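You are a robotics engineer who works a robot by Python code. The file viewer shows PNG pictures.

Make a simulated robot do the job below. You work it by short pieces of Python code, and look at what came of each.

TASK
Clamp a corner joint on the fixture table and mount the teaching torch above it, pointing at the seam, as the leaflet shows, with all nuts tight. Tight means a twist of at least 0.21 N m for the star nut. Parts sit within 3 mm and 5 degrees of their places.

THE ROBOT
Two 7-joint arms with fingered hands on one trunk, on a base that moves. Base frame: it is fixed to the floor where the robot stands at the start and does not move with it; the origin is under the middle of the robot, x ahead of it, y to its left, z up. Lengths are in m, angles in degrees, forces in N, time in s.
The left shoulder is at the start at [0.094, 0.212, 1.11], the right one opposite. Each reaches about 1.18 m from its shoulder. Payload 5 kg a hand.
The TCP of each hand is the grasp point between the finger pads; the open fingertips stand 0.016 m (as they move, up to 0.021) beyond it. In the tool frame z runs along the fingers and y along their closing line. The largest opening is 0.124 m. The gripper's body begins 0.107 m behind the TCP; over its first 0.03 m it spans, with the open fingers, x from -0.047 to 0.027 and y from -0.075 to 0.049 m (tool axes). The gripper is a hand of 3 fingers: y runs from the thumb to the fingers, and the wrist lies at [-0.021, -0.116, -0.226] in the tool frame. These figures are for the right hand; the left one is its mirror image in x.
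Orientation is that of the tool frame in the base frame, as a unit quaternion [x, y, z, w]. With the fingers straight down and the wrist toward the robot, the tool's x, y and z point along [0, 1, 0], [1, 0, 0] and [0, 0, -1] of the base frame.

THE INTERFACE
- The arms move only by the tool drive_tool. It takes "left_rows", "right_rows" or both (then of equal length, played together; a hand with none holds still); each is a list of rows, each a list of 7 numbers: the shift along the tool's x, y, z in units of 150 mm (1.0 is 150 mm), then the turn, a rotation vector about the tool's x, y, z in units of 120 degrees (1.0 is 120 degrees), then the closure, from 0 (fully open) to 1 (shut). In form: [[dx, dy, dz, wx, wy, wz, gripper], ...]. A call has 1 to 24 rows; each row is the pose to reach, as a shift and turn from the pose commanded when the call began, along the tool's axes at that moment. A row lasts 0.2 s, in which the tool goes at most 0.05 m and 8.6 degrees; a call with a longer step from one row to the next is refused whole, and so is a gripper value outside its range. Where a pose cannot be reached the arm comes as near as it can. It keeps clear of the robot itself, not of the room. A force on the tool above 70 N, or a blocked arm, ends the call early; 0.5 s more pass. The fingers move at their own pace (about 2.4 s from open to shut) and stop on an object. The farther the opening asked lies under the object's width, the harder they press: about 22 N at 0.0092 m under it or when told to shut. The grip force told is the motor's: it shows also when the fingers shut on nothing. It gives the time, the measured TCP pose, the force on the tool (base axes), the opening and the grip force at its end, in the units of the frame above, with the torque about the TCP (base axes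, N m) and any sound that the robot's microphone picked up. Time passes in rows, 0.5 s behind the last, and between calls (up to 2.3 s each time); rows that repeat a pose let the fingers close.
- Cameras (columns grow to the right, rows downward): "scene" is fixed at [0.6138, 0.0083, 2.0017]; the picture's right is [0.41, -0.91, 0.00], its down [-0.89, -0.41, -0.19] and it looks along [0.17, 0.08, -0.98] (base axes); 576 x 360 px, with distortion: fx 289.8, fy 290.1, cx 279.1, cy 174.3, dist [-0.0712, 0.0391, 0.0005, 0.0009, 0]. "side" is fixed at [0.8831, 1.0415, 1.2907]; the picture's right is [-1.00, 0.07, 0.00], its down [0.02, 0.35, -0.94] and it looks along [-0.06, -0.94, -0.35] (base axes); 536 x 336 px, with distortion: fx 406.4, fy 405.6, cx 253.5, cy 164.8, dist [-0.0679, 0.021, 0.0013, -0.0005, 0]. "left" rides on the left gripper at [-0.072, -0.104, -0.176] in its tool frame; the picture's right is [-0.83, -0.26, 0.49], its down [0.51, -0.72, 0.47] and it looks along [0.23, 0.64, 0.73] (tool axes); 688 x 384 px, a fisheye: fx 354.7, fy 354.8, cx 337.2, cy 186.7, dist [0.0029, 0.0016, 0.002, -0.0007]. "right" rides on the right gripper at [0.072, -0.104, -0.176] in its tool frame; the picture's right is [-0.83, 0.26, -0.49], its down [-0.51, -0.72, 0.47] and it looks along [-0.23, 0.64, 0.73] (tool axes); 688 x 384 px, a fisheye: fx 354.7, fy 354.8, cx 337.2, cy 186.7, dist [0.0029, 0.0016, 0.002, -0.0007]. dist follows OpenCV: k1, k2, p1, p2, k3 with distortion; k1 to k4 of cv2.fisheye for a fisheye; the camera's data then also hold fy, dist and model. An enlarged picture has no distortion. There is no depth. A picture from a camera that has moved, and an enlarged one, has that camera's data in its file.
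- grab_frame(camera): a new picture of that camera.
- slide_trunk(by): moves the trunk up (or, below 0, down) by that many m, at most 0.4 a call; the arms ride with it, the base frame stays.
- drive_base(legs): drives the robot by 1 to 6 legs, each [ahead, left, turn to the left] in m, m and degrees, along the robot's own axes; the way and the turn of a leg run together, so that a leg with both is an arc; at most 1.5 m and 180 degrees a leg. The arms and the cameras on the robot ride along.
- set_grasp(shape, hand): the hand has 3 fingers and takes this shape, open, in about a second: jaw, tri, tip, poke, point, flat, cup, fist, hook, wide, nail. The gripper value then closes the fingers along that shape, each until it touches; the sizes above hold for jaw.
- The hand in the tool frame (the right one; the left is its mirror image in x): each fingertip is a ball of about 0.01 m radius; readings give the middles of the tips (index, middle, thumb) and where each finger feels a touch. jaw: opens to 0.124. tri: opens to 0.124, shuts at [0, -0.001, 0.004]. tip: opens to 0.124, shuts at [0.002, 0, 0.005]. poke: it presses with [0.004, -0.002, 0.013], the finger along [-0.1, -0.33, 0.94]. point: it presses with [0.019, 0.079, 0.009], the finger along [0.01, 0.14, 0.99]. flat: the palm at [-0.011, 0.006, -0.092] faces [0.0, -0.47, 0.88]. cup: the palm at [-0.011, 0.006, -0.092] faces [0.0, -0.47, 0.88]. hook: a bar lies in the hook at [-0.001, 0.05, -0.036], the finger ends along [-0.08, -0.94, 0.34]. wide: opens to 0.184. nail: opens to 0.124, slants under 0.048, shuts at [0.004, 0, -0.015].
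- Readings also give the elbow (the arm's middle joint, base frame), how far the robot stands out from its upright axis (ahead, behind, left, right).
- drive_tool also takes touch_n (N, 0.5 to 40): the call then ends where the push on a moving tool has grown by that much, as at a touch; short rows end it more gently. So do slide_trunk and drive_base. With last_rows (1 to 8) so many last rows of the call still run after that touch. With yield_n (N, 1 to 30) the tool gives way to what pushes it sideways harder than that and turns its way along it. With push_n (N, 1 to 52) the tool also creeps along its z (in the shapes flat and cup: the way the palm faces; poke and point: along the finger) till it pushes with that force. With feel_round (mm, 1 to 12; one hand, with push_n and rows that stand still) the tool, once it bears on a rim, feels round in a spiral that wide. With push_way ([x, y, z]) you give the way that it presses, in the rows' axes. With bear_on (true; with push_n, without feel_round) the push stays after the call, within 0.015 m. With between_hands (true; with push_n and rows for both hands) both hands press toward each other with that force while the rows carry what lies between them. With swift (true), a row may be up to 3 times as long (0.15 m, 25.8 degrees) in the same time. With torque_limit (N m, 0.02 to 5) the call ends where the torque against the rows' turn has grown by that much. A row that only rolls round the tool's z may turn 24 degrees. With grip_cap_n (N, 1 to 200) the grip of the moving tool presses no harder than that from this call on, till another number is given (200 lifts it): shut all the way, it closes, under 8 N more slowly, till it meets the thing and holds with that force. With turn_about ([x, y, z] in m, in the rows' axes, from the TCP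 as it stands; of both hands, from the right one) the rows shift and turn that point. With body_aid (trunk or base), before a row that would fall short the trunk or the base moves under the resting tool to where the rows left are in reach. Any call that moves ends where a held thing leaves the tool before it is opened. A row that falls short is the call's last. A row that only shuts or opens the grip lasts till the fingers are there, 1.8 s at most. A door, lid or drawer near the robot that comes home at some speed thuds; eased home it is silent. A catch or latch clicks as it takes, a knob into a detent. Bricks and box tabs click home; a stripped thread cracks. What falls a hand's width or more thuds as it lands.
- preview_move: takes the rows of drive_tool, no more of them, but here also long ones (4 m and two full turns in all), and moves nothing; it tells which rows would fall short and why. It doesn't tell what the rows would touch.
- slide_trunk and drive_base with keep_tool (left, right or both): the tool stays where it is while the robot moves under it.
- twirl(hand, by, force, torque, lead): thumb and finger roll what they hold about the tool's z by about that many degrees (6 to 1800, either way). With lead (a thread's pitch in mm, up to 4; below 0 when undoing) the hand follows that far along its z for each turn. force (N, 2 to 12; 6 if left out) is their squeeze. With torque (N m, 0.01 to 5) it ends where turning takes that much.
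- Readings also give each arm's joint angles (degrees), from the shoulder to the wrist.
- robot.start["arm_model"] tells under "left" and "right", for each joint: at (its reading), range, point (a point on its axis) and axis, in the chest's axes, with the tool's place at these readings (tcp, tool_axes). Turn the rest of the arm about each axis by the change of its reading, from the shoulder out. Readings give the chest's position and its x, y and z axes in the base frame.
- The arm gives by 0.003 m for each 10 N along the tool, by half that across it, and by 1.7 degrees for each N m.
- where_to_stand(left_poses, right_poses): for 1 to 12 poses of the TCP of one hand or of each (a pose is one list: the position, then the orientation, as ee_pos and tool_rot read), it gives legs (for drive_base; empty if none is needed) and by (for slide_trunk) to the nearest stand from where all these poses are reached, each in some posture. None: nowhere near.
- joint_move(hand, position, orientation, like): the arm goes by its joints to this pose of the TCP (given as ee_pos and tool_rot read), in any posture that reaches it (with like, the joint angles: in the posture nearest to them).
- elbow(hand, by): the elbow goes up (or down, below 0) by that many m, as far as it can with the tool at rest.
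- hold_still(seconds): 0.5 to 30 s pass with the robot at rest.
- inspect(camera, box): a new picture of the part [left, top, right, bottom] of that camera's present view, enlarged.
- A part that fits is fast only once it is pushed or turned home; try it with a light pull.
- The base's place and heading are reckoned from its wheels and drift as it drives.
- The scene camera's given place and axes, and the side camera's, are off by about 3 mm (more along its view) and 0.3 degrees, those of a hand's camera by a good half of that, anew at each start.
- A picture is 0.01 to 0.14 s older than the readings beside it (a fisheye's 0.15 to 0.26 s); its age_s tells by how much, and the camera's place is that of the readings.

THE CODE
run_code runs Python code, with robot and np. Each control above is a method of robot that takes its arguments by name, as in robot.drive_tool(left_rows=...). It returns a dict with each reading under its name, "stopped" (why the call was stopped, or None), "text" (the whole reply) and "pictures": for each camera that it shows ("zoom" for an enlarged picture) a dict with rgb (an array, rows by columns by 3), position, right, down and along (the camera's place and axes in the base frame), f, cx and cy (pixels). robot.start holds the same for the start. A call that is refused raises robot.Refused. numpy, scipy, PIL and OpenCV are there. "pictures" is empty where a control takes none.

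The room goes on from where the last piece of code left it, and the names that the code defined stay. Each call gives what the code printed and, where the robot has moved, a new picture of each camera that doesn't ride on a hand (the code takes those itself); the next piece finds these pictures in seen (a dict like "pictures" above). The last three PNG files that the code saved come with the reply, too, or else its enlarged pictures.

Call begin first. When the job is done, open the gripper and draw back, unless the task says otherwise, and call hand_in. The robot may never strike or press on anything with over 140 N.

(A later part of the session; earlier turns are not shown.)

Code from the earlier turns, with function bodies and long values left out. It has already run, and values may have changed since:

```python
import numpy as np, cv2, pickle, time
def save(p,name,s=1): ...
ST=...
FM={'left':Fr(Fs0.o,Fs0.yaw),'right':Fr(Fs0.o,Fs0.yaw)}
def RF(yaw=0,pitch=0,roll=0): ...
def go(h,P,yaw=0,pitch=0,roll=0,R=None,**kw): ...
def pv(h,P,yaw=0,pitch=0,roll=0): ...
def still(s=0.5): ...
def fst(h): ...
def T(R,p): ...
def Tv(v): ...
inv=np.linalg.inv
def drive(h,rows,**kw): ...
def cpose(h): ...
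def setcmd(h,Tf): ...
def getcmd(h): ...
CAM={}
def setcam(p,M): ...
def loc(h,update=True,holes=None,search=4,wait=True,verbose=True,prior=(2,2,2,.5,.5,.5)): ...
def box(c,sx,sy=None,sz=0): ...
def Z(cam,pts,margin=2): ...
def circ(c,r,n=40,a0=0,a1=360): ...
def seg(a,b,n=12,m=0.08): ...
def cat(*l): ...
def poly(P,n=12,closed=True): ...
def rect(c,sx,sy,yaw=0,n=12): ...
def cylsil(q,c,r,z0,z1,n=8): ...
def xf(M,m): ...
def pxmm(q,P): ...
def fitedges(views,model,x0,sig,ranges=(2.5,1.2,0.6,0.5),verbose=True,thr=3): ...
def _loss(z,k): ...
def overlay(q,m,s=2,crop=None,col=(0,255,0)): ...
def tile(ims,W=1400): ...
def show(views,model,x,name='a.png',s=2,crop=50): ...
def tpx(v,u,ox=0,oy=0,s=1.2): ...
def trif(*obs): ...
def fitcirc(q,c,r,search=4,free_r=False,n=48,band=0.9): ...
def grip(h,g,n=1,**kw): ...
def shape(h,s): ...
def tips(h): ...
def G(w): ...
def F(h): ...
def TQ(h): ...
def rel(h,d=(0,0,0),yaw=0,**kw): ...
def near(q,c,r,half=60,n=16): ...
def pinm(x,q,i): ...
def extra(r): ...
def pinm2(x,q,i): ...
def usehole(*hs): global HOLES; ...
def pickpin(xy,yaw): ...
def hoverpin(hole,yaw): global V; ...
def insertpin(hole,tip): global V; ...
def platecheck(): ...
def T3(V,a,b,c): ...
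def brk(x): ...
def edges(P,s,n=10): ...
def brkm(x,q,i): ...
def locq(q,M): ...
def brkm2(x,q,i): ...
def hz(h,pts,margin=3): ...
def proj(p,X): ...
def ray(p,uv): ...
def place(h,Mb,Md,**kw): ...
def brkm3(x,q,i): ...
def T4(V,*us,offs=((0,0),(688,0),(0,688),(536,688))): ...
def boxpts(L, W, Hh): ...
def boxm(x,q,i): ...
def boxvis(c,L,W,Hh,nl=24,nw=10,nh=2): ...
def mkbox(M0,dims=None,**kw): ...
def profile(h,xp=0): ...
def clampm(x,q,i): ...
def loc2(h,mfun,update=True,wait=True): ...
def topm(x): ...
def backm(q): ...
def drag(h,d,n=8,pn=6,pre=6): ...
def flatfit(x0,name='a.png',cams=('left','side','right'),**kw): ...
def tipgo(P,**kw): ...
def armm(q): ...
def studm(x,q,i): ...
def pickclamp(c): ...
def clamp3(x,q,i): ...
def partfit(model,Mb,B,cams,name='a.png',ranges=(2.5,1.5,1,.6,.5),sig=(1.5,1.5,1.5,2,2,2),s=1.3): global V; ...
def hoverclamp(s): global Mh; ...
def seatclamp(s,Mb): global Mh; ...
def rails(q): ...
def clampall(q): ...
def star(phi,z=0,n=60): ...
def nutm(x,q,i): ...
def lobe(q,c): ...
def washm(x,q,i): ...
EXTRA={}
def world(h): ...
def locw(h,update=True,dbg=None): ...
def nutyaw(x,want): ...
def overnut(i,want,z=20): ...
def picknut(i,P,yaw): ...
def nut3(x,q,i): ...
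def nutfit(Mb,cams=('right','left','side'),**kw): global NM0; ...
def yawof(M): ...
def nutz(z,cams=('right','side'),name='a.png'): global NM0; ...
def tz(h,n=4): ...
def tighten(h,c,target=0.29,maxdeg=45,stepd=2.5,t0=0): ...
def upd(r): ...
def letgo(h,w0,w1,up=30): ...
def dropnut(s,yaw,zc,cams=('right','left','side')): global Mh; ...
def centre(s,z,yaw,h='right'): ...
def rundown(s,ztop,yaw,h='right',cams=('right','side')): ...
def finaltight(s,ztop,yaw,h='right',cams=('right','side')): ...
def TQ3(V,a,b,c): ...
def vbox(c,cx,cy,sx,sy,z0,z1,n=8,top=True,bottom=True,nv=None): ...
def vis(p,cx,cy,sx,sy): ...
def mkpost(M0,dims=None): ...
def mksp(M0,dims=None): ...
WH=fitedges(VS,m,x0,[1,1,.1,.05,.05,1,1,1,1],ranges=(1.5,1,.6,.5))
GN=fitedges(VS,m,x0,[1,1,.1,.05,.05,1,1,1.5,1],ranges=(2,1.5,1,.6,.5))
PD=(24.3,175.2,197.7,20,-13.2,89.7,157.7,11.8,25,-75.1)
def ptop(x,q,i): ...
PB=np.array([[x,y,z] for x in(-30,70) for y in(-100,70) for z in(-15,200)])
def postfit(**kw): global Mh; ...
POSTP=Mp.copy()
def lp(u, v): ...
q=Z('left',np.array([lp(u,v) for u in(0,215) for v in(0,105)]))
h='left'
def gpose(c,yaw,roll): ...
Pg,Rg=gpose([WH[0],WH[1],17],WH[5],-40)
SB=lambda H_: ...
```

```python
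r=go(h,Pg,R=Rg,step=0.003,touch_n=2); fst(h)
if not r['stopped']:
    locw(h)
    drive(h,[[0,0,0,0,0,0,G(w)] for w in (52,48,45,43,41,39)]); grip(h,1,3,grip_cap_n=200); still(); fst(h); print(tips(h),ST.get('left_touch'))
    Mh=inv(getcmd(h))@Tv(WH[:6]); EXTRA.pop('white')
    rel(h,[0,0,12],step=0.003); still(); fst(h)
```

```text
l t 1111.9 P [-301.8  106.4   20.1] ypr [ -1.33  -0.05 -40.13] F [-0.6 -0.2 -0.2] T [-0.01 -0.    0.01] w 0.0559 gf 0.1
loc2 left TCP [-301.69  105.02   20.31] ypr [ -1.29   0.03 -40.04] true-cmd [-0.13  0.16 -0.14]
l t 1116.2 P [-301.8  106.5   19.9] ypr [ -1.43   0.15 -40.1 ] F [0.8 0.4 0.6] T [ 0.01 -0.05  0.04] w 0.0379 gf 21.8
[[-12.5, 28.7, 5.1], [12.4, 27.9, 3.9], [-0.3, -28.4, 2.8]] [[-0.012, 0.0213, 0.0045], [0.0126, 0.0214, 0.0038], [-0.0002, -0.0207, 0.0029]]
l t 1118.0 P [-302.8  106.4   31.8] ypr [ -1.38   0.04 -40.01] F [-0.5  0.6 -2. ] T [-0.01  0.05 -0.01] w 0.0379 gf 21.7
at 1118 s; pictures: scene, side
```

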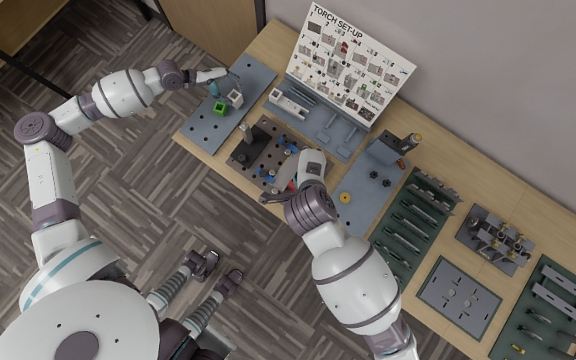

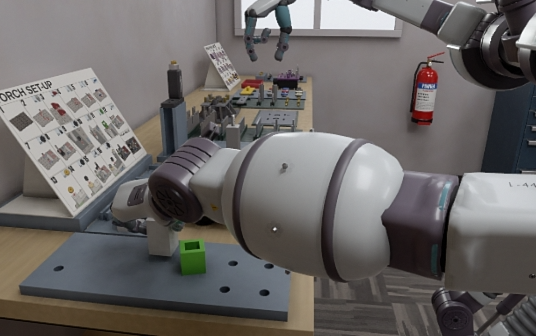

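```python
Mb=getcmd(h)@Mh
place(h,Mb,T(Mb[:3,:3],[Mb[0,3],Mb[1,3],215]),step=0.02)
Mb=getcmd(h)@Mh
PX=np.array([-149.7,0.05])
place(h,Mb,T(np.eye(3),[PX[0],PX[1],210]),step=0.015); still(); fst(h)
DIM=WH[6:]
def spfit(cams=('left','right','side'),**kw):
    global Mh
    locw('right'); locw('left')
    Mb=CAM['left'][2]@Mh
    kw.setdefault('ranges',(2.5,1.5,1,.6,.5))
    Mb=partfit(mksp(Mb,DIM),Mb,SB(DIM[1]),cams,s=1.3,sig=(2,2,2,2,2,2),**kw)
    Mh=inv(CAM['left'][2])@Mb; return Mb
Mb=spfit(); save(overlay(CAM['left'][1],world('left')(CAM['left'][1]),2),'b.png')
```

```text
l t 1124.5 P [-153.5   -0.7  264.5] ypr [ -0.07   0.08 -39.98] F [-0.5 -0.5 -2.7] T [0.01 0.02 0.  ] w 0.0357 gf 22.4
loc2 right TCP [112.38 -37.1  289.8 ] ypr [19.8   0.07  0.4 ] true-cmd [ 0.12  0.3  -0.37]
loc2 left TCP [-153.86    0.22  265.6 ] ypr [ -0.1   -0.05 -39.96] true-cmd [-1.1  -0.81 -0.55]
fit [-150.15    0.51  208.62   -0.64    0.4     0.56] sd [0.05 0.06 0.02 0.05 0.04 0.08] inl ['0.25', '0.72', '0.64']
at 1126 s; pictures: scene, side, a.png, b.png
```

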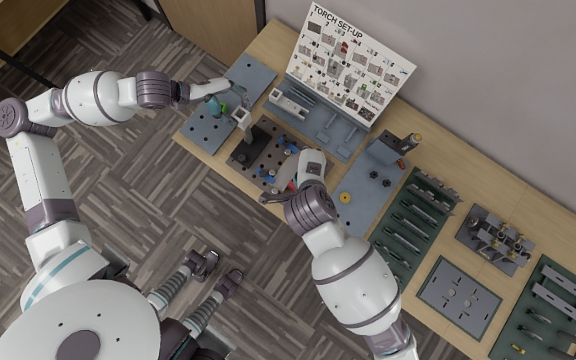

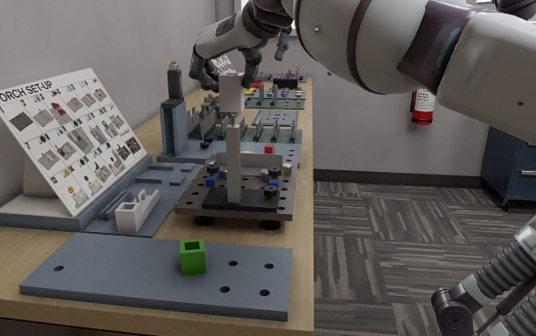

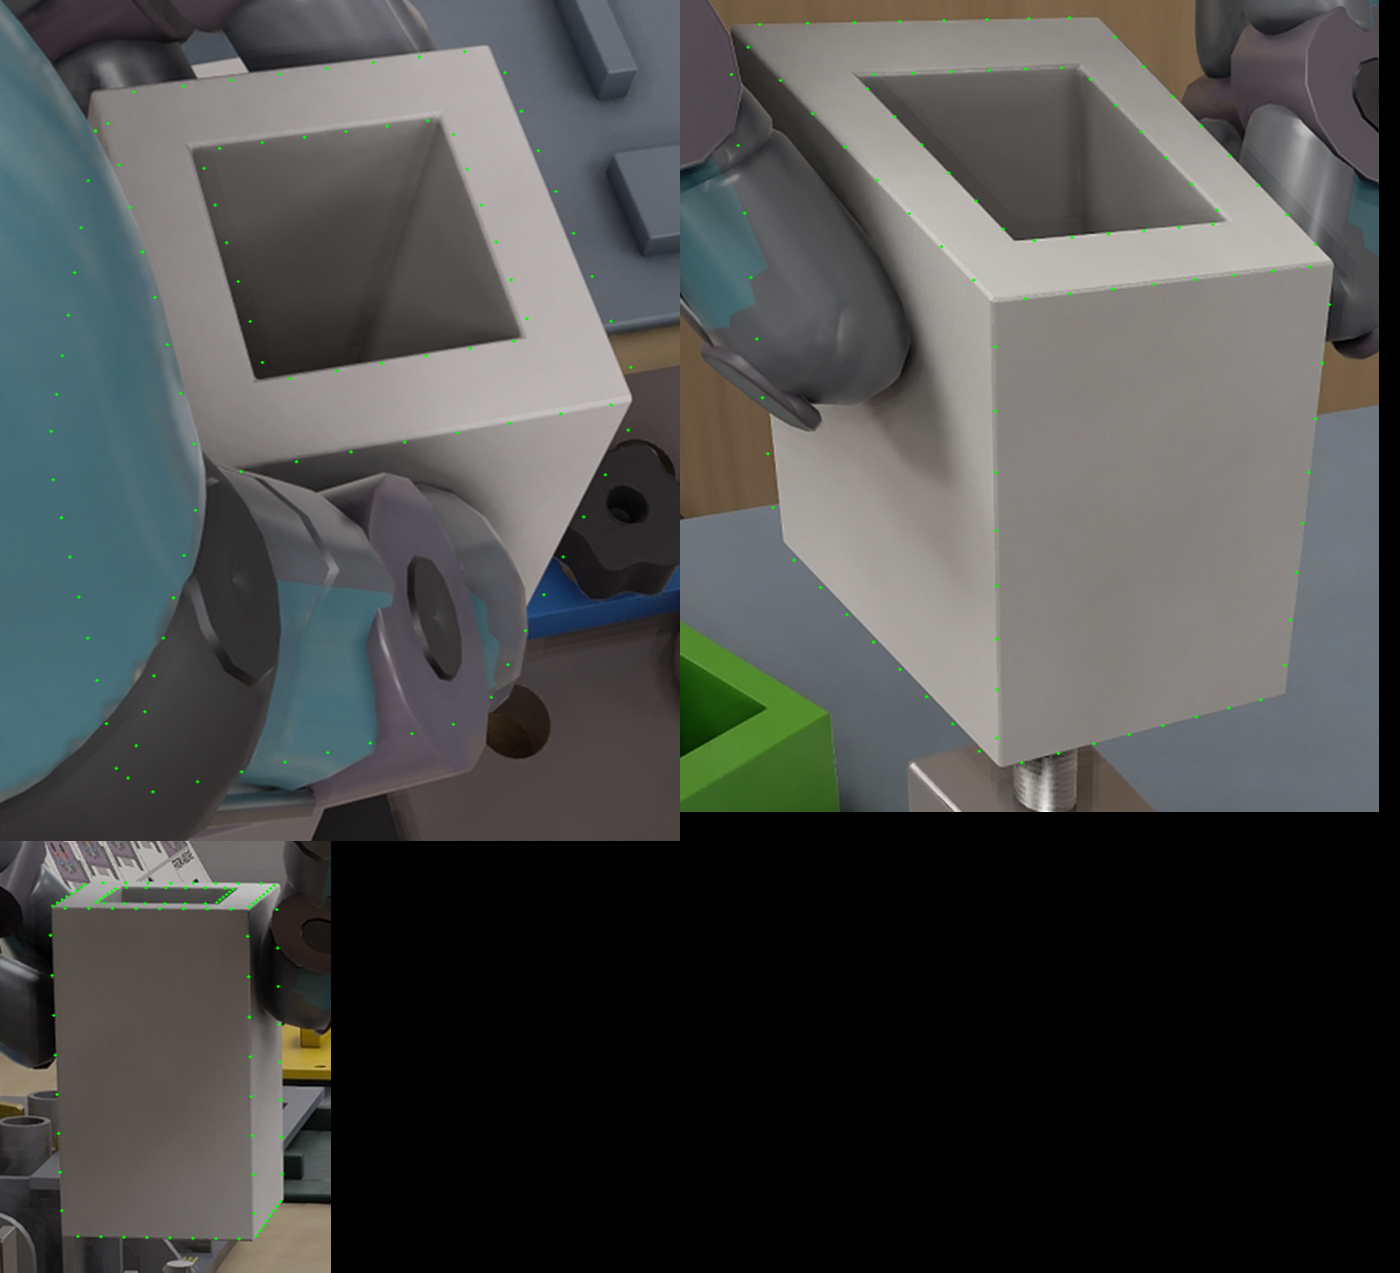

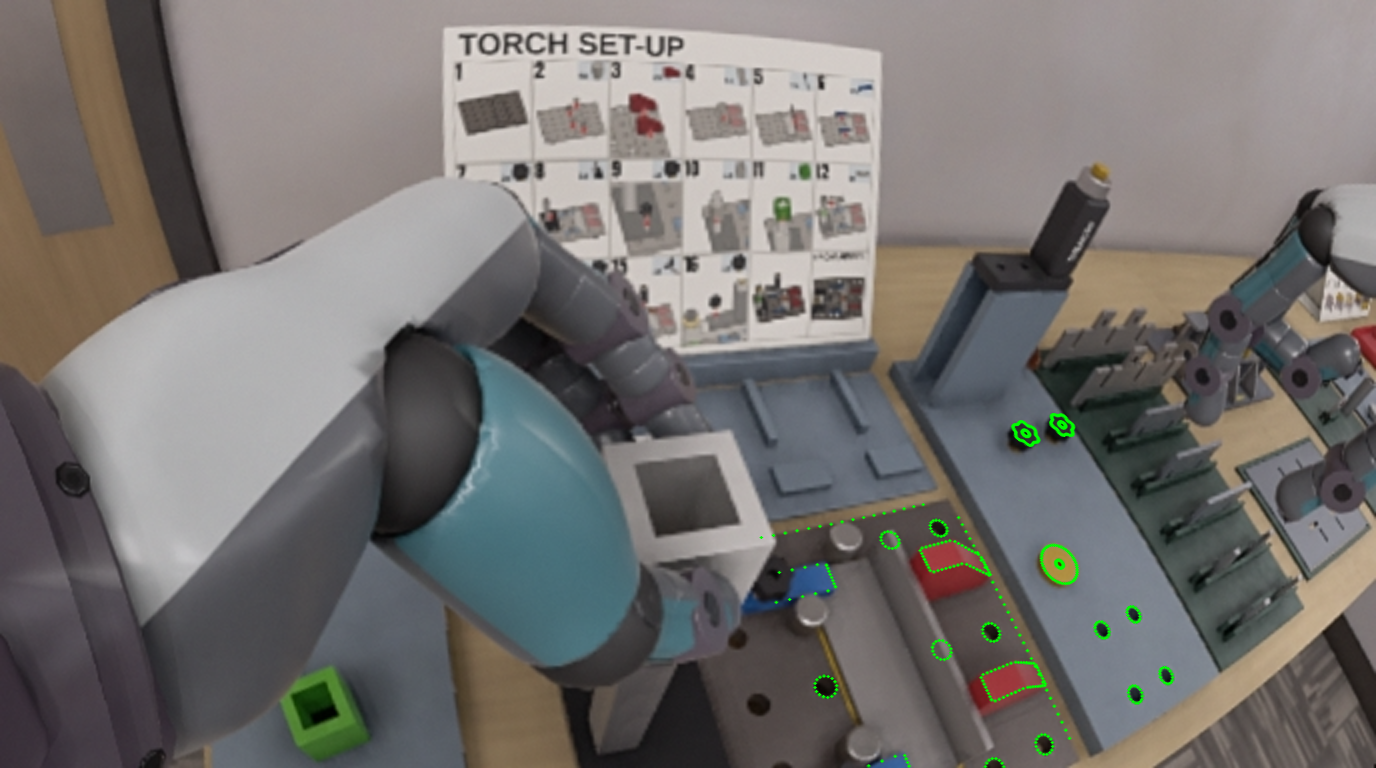

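```python
Mb=partfit(mksp(Mb,DIM),Mb,SB(DIM[1]),('right','side'),s=1.3,sig=(2,2,2,2,2,2)); Mh=inv(CAM['left'][2])@Mb
place(h,Mb,T(np.eye(3),[PX[0],PX[1],182]),step=0.003,astep=0.5,touch_n=2.5); still(); fst(h)
Mb=spfit(('right','side'))
def postside(z0,z1,name='b.png',cams=('right','side')):
    def m(x,q,i):
        c=locq(q,POSTP)['position']; return xf(Tv([x[0],x[1],0,0,0,x[2]]),vbox(vis(c,0,0,24,24),0,0,x[3],x[3],z0,z1,5,top=False,bottom=False,nv=24))
    V=[Z(c,box([-150,0,(z0+z1)/2],25,25,(z1-z0)/2+20)) for c in cams]
    x=fitedges(V,m,[-149.7,0,0,24.3],[1,1,.2,.3],ranges=(1.5,1,.6,.5)); show(V,m,x,name,s=1.3); return x
xp=postside(100,160)
```

```text
fit [-150.05    0.6   208.65   -0.44    0.33    0.29] sd [0.09 0.06 0.03 0.06 0.07 0.09] inl ['0.82', '0.60']
l t 1128.2 P [-154.2    0.2  237.6] ypr [ -0.56   0.39 -40.36] F [ 0.5  0.8 -1.5] T [-0.01 -0.01  0.01] w 0.0357 gf 22.0
loc2 right TCP [112.55 -37.02 289.76] ypr [19.8   0.05  0.43] true-cmd [ 0.17  0.08 -0.04]
loc2 left TCP [-153.58   -0.18  239.04] ypr [ -0.57   0.21 -40.34] true-cmd [0.26 0.56 0.12]
fit [-149.46    0.68  182.33   -0.34   -0.01   -0.2 ] sd [0.05 0.06 0.03 0.06 0.05 0.08] inl ['0.76', '0.62']
fit [-148.88    0.04   -0.18   24.26] sd [0.07 0.05 0.09 0.02] inl ['0.94', '0.44']
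at 1129 s; pictures: scene, side, a.png, b.png
```

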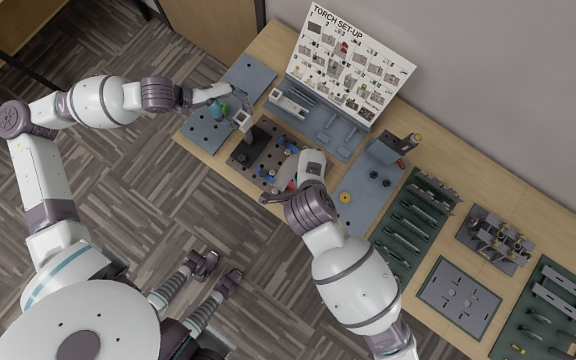

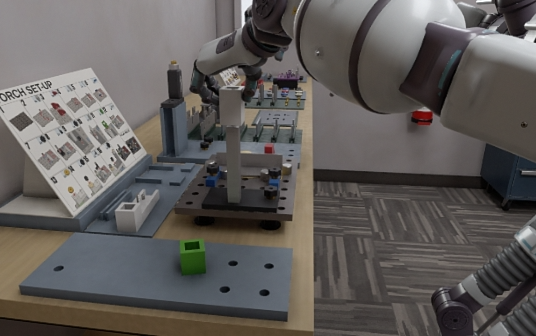

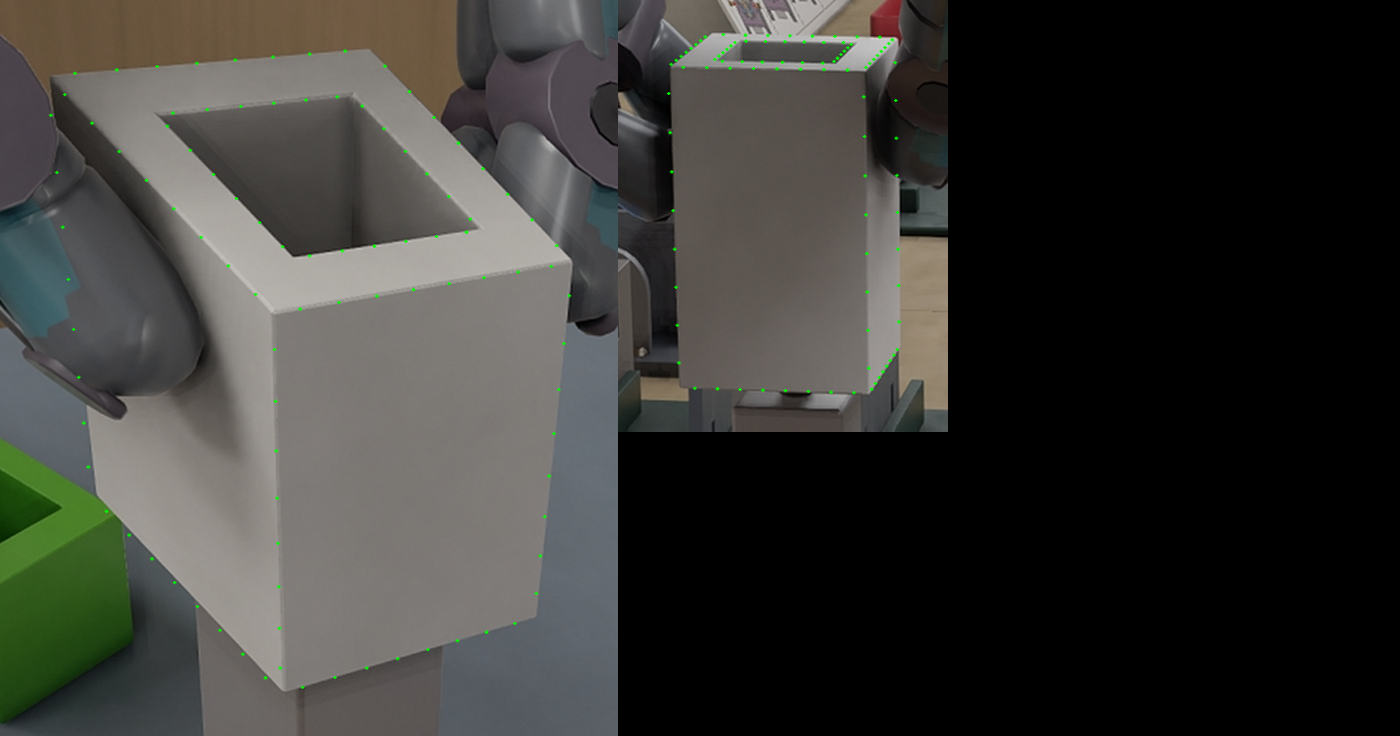

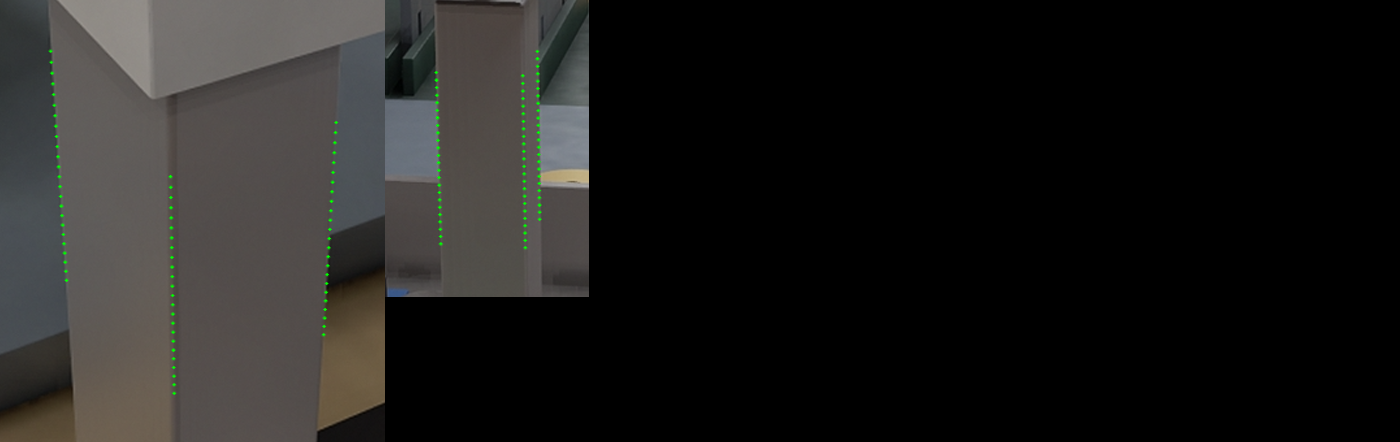

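```python
rel(h,[0.4,-0.55,-1],step=0.001)
r=rel(h,[0,0,-16],step=0.0008,touch_n=2.5); still(); fst(h)
if not r['stopped']:
    r=rel(h,[0,0,-30],step=0.0015,touch_n=3); still(); fst(h)
```

```text
l t 1134.7 P [-152.6    0.2  221.7] ypr [ -0.8    0.47 -40.38] F [ 0.   0.5 -1.4] T [ 0.   -0.02  0.03] w 0.0359 gf 21.9
l t 1139.7 P [-153.3    0.1  191.7] ypr [ -0.65   0.42 -40.38] F [-0.1 -0.1 -2.1] T [ 0.05 -0.02 -0.01] w 0.0358 gf 21.7
at 1140 s; pictures: scene, side
```

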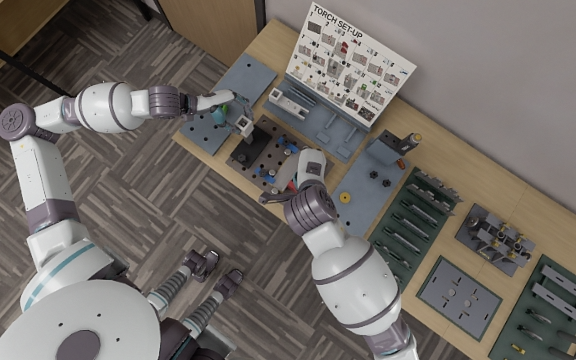

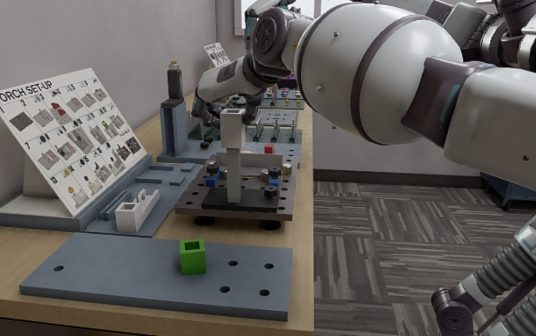

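```python
for d in (40,40,35):
    r=rel(h,[0,0,-d],step=0.002,touch_n=4); still(); fst(h)
    if r['stopped']: break
else:
    r=rel(h,[0,0,-12],step=0.0008,touch_n=3); still(); fst(h)
Mb=spfit(('left','right','side'))
```

```text
l t 1144.8 P [-153.2    0.8  153.6] ypr [ -0.68   0.34 -40.31] F [-0.2 -0.5 -0.6] T [-0.04  0.08  0.04] w 0.0353 gf 22.3
l t 1150.0 P [-151.5    0.6  110.7] ypr [ -0.68   0.34 -40.31] F [ 0.9 -0.6 -2.7] T [-0.02 -0.02  0.01] w 0.036 gf 22.3
l t 1154.5 P [-152.1    0.3   75.7] ypr [ -0.68   0.34 -40.31] F [ 0.3 -0.4 -2.2] T [ 0.01 -0.03  0.03] w 0.036 gf 21.9
STOP stopped in row 13 (left hand): the force on the tool changed by as much as was asked; the commanded pose now lies on the row's line, as far along as the tool got
l t 1158.2 P [-152.9    0.3   68.2] ypr [ -0.68   0.34 -40.31] F [ 0.5 -0.  -2.3] T [-0.07  0.05  0.01] w 0.036 gf 22.1
loc2 right TCP [112.62 -36.94 289.62] ypr [19.79  0.06  0.44] true-cmd [ 0.07  0.08 -0.14]
loc2 left TCP [-153.05   -0.25   69.18] ypr [ -0.61   0.23 -40.33] true-cmd [-0.17 -0.55  1.02]
fit [-149.66    0.29   12.28   -0.06    0.13   -0.32] sd [0.06 0.06 0.04 0.06 0.06 0.09] inl ['0.27', '0.60', '0.62']
at 1159 s; pictures: scene, side, a.png
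```

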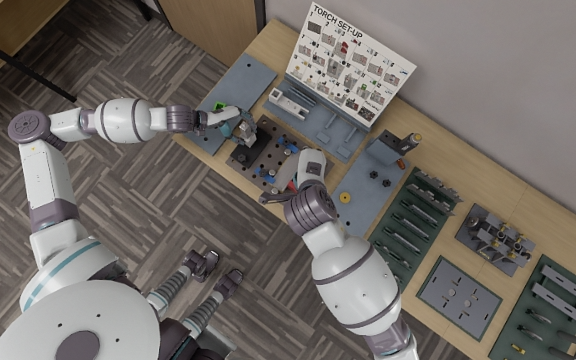

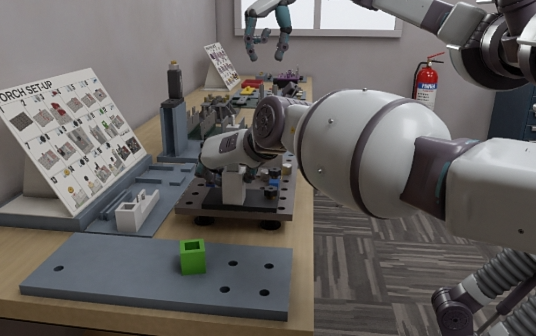

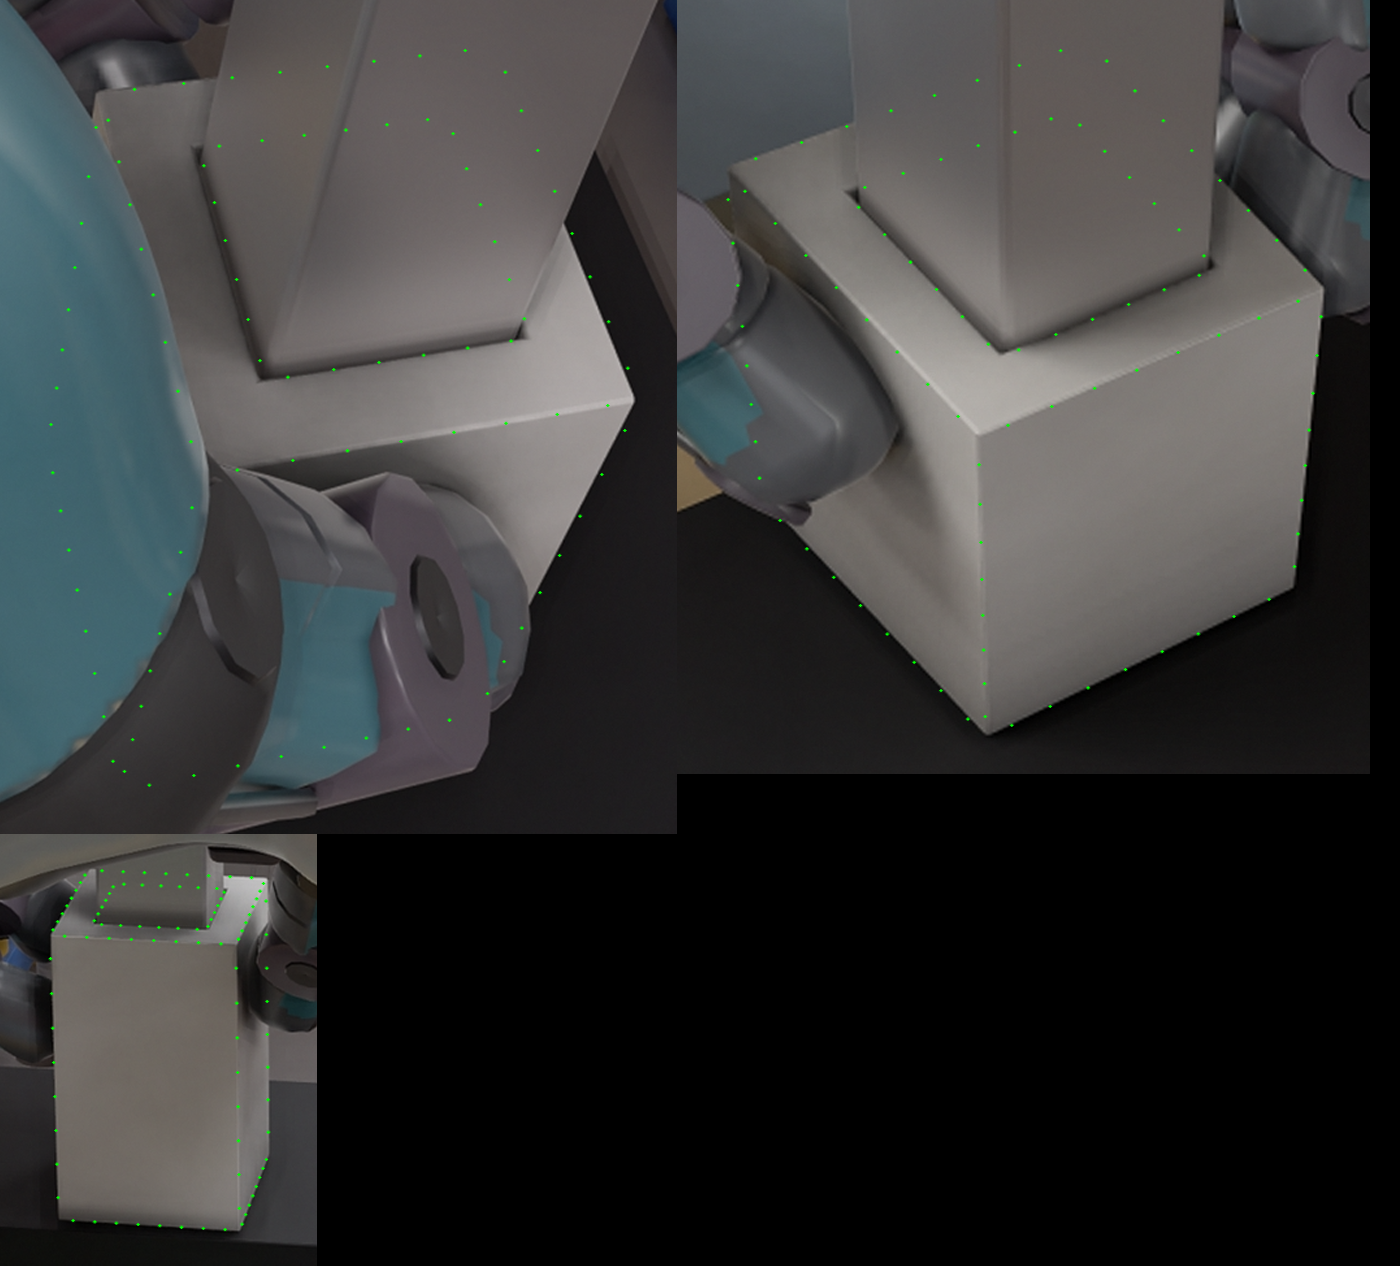

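```python
drive(h,[[0,0,0,0,0,0,G(w)] for w in (30,36,40,44,48,52,56)]); still(); fst(h)
zt=getcmd(h)[:3,2]
r=rel(h,-zt*30,step=0.005,touch_n=3); r=rel(h,-zt*50,step=0.012); fst(h)
Pg,Rg=gpose([GN[0],GN[1],-8],GN[5],-40)
print(pv(h,Pg,GN[5],0,-40))
go(h,Pg+[0,0,130],R=Rg,step=0.02); locw(h)
go(h,Pg+[0,0,50],R=Rg,step=0.012); locw(h,dbg='b.png'); print(tips(h))
Mw=partfit(mksp(Tv(GN[:6]),GN[6:]),Tv(GN[:6]),SB(45),('left','right','side'),s=1.3)
print(FM[h].f(np.array(ST['left_elbow'])))
```

```text
l t 1162.2 P [-152.9    0.4   68.4] ypr [ -0.8    0.47 -40.38] F [ 0.4 -0.5  0.9] T [0.01 0.   0.  ] w 0.0547 gf 0.1
l t 1165.4 P [-205.4   -0.9  130.1] ypr [ -0.8    0.47 -40.38] F [ 1.6 -0.1 -0.4] T [-0.01  0.01  0.01] w 0.0547 gf 0.0
every row is in reach
left fingertips at the last pose, as now bent (base frame): [[0.988, 0.424, 0.906], [0.985, 0.444, 0.889], [0.911, 0.426, 0.898]]
loc2 left TCP [-335.29   40.77  125.21] ypr [ 18.05  -0.06 -39.98] true-cmd [ 0.07 -1.   -0.23]
loc2 left TCP [-335.61   42.74   44.71] ypr [ 17.98   0.06 -40.08] true-cmd [-0.24  0.96 -0.74]
[[-13.2, 37.3, 5.2], [13.4, 36.9, 5.4], [-0.4, -39.6, 3.5]]
fit [-332.12   42.27  -36.13    0.27    0.01   18.23] sd [0.07 0.05 0.03 0.08 0.08 0.07] inl ['0.17', '0.60', '0.86']
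[-675.3761 -493.6381  274.3555]
at 1170 s; pictures: scene, side, b.png, a.png
```

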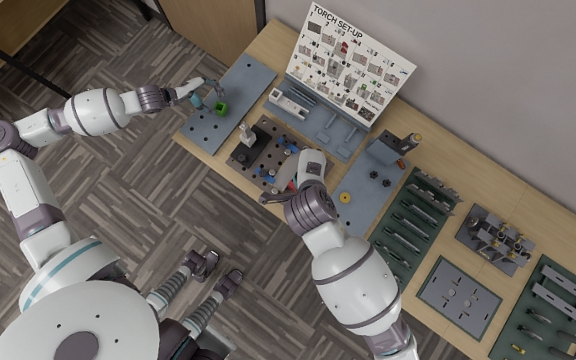

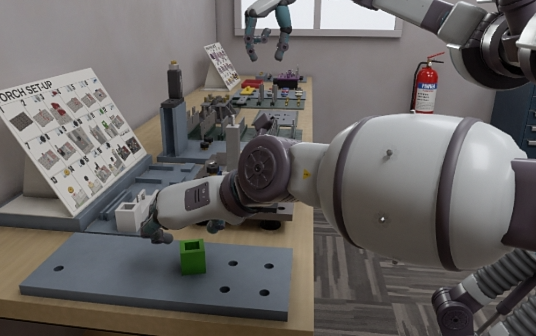

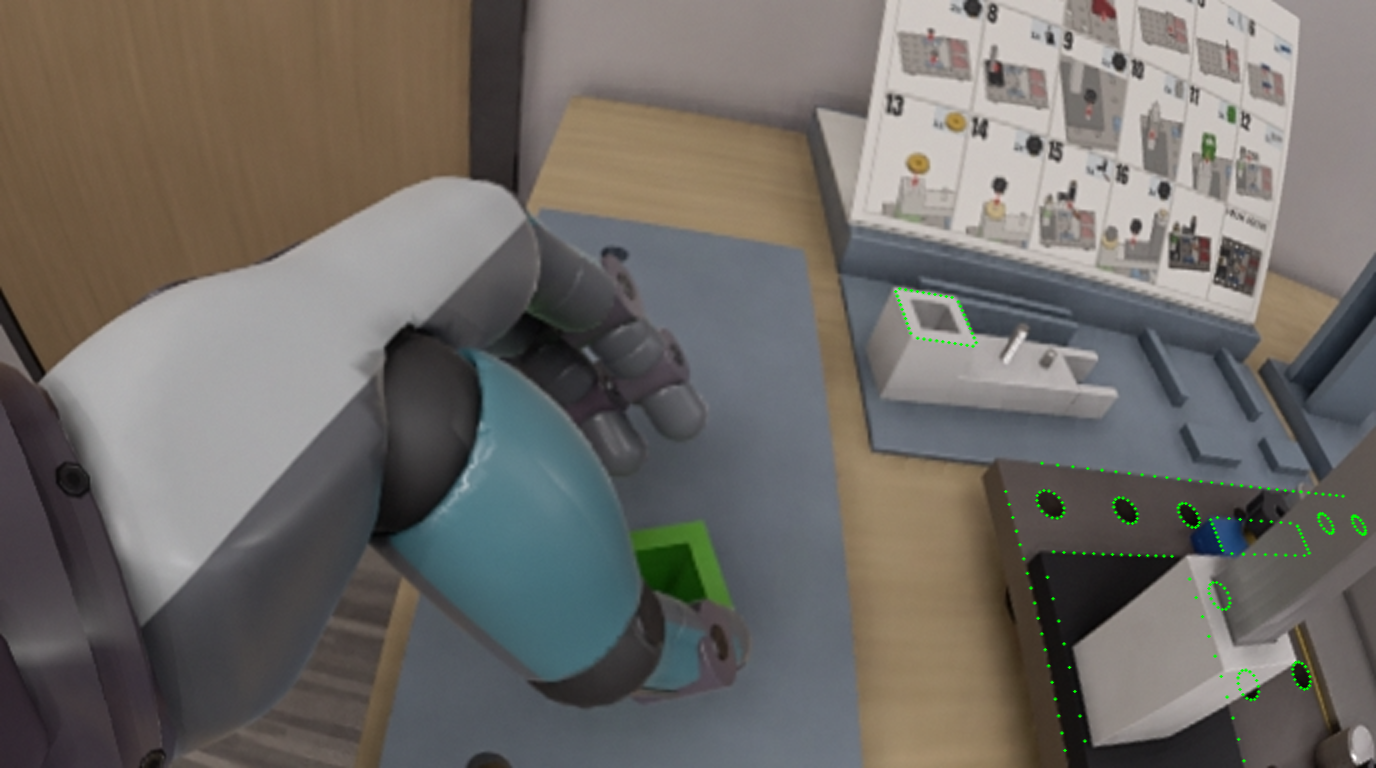

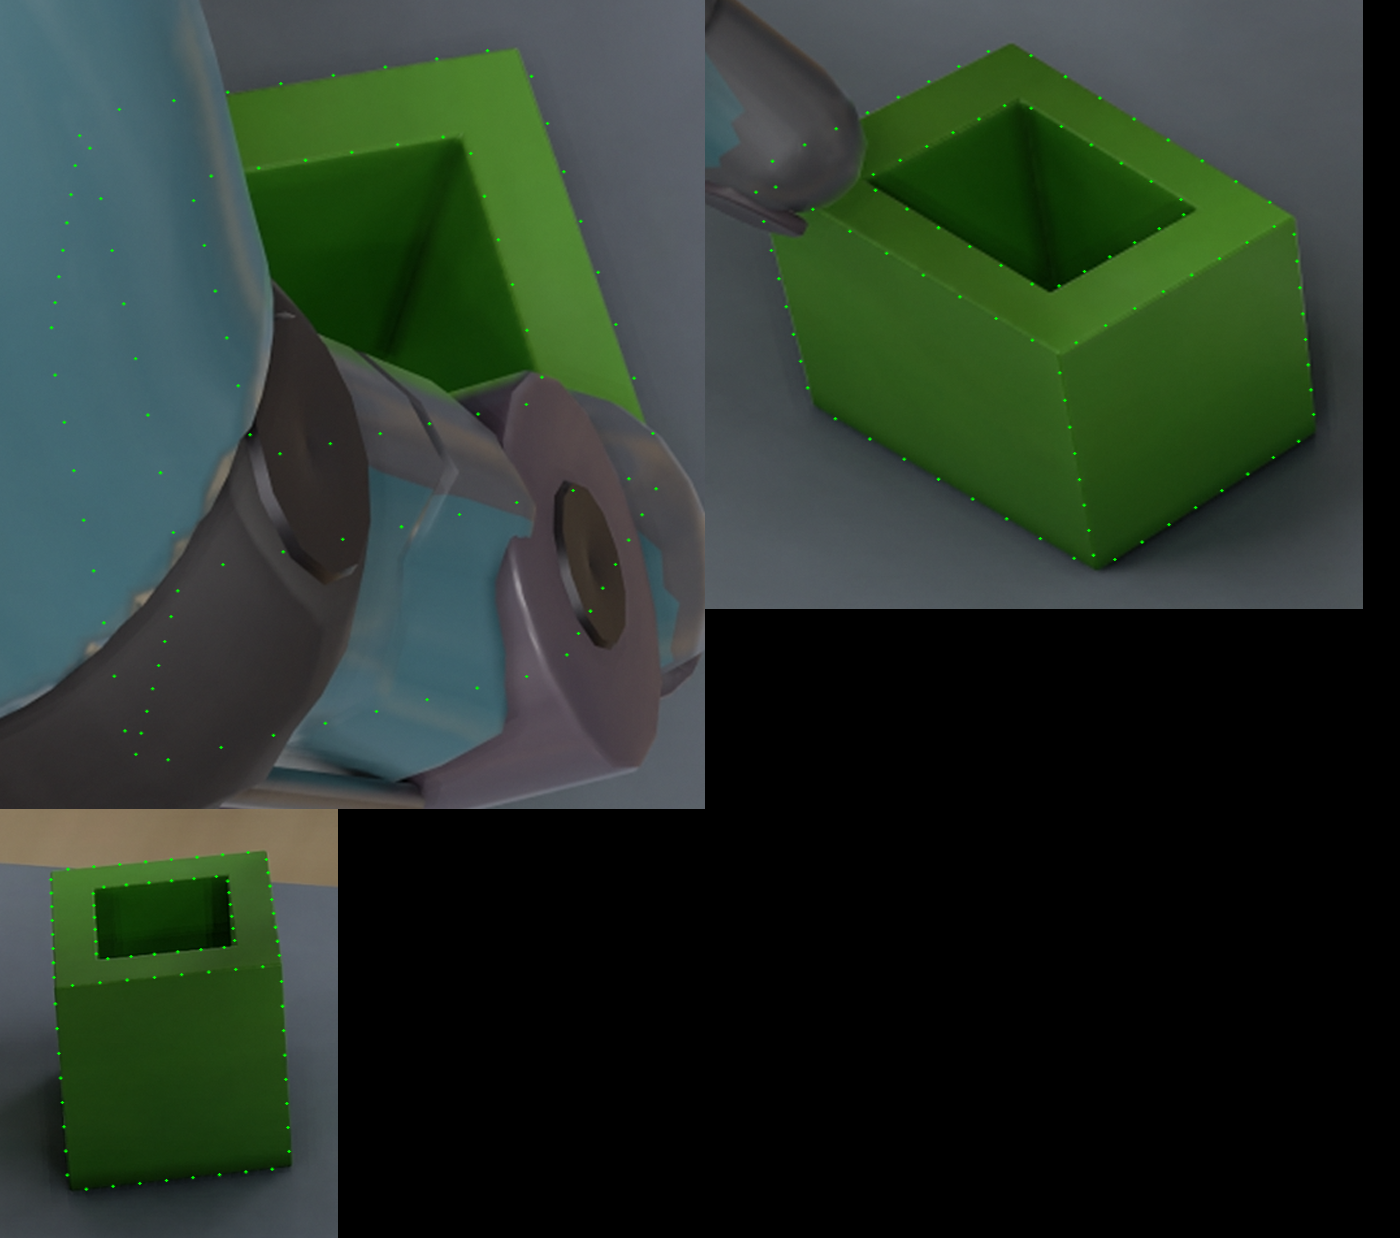

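```python
r=go(h,Pg,R=Rg,step=0.003,touch_n=2); fst(h)
if not r['stopped']:
    locw(h)
    drive(h,[[0,0,0,0,0,0,G(w)] for w in (52,48,45,43,41,39)]); grip(h,1,3,grip_cap_n=200); still(); fst(h); print(tips(h),ST.get('left_touch'))
    Mh=inv(getcmd(h))@Tv(GN[:6]); EXTRA.pop('green'); DIM=GN[6:]
    rel(h,[0,0,12],step=0.003); still(); fst(h)
    Mb=getcmd(h)@Mh
    place(h,Mb,T(Mb[:3,:3],[Mb[0,3],Mb[1,3],215]),step=0.02)
    Mb=getcmd(h)@Mh
    place(h,Mb,T(np.eye(3),[PX[0],PX[1],210]),step=0.015,astep=3); still(); fst(h)
    Mb=spfit(('left','right','side'))
```

```text
l t 1173.8 P [-334.9   42.3   -4.3] ypr [ 18.36   0.2  -39.94] F [ 0.2 -0.7  0.5] T [ 0.   -0.01 -0.01] w 0.0547 gf 0.1
loc2 left TCP [-335.3    41.8    -4.59] ypr [ 18.34  -0.05 -40.14] true-cmd [ 0.06  0.03 -0.04]
l t 1177.9 P [-334.6   42.4   -4.1] ypr [ 18.36   0.2  -39.94] F [ 0.1 -0.4  0.3] T [ 0.04 -0.01 -0.03] w 0.0365 gf 22.4
[[-12.1, 28.6, 5.4], [13.4, 27.9, 4.7], [-0.3, -27.6, 3.2]] [[-0.0113, 0.0207, 0.0047], [0.0137, 0.021, 0.0045], [-0.0004, -0.0207, 0.0028]]
l t 1179.7 P [-334.8   42.9    6.2] ypr [ 18.34   0.12 -40.01] F [ 0.2 -0.1 -1.6] T [-0.01 -0.    0.01] w 0.0364 gf 21.7
l t 1186.1 P [-150.9    0.8  240.6] ypr [  0.06   0.18 -39.79] F [ 0.1  0.3 -0.4] T [-0.03  0.03 -0.03] w 0.0362 gf 21.8
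loc2 right TCP [112.52 -36.98 289.55] ypr [19.77  0.05  0.43] true-cmd [-0.1  -0.04 -0.07]
loc2 left TCP [-151.74    0.23  240.84] ypr [  0.22  -0.14 -39.83] true-cmd [ 0.78 -0.65 -0.59]
fit [-147.39   -0.31  208.17   -0.69   -0.3    -0.12] sd [0.07 0.05 0.03 0.09 0.08 0.1 ] inl ['0.15', '0.67', '0.72']
at 1187 s; pictures: scene, side, a.png
```

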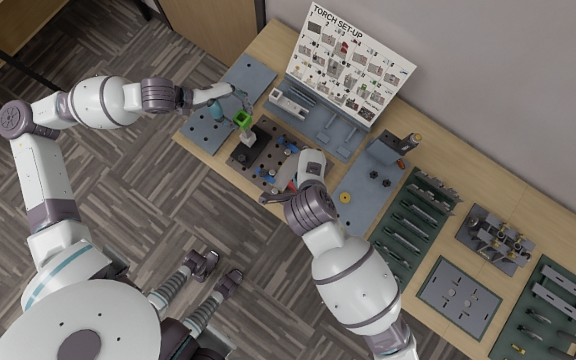

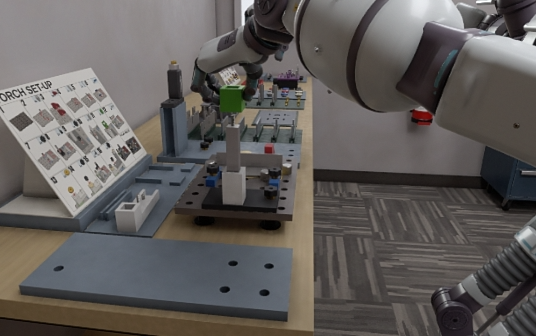

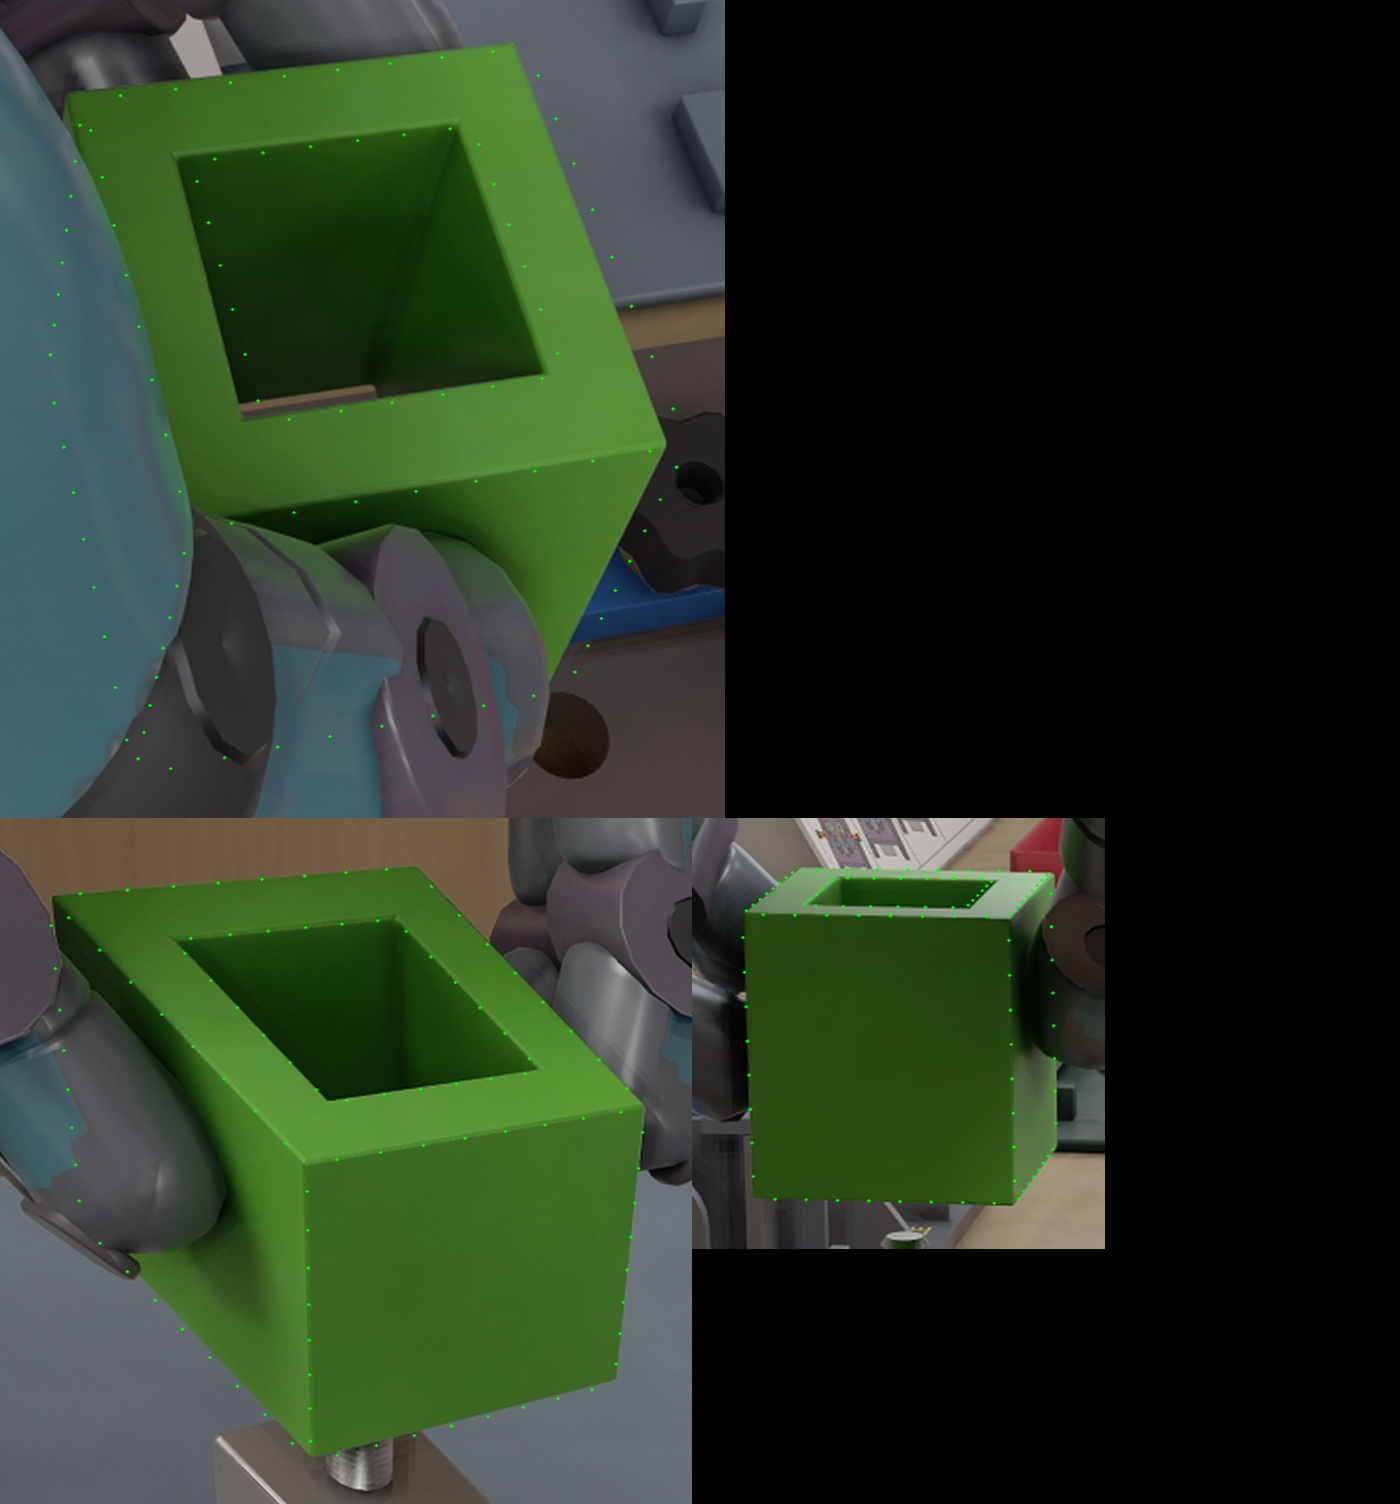

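```python
Mb=partfit(mksp(Mb,DIM),Mb,SB(DIM[1]),('right','side'),s=1.3,sig=(2,2,2,2,2,2)); Mh=inv(CAM['left'][2])@Mb
place(h,Mb,T(np.eye(3),[-149.0,0.05,181]),step=0.003,astep=0.5,touch_n=2.5); still(); fst(h)
Mb=spfit(('right','side'))
xp=postside(100,160)
Ml=partfit(mksp(Mb,DIM),Mb,SB(DIM[1]),('left','side'),s=1.3,sig=(2,2,2,2,2,2),name='c.png')
```

```text
fit [-147.41   -0.21  208.11   -0.11   -0.26   -0.19] sd [0.07 0.04 0.02 0.07 0.06 0.06] inl ['0.36', '0.93']
l t 1190.0 P [-153.2    0.2  215.5] ypr [  0.06   0.18 -39.79] F [ 0.1 -0.1 -2.2] T [ 0.01 -0.01 -0.01] w 0.0362 gf 21.8
loc2 right TCP [112.59 -36.92 289.53] ypr [19.77  0.04  0.44] true-cmd [ 0.07  0.06 -0.02]
loc2 left TCP [-152.88    0.6   214.79] ypr [  0.28  -0.04 -39.8 ] true-cmd [0.31 0.18 1.04]
fit [-148.92    0.6   182.28   -0.32   -0.31    0.26] sd [0.07 0.04 0.02 0.07 0.07 0.07] inl ['0.40', '0.86']
fit [-148.85    0.33   -1.29   24.3 ] sd [0.04 0.03 0.08 0.02] inl ['0.99', '0.89']
fit [-150.1     0.69  182.52   -0.18   -0.19    0.67] sd [0.07 0.07 0.03 0.09 0.08 0.11] inl ['0.57', '0.74']
at 1191 s; pictures: scene, side, a.png, b.png, c.png
```

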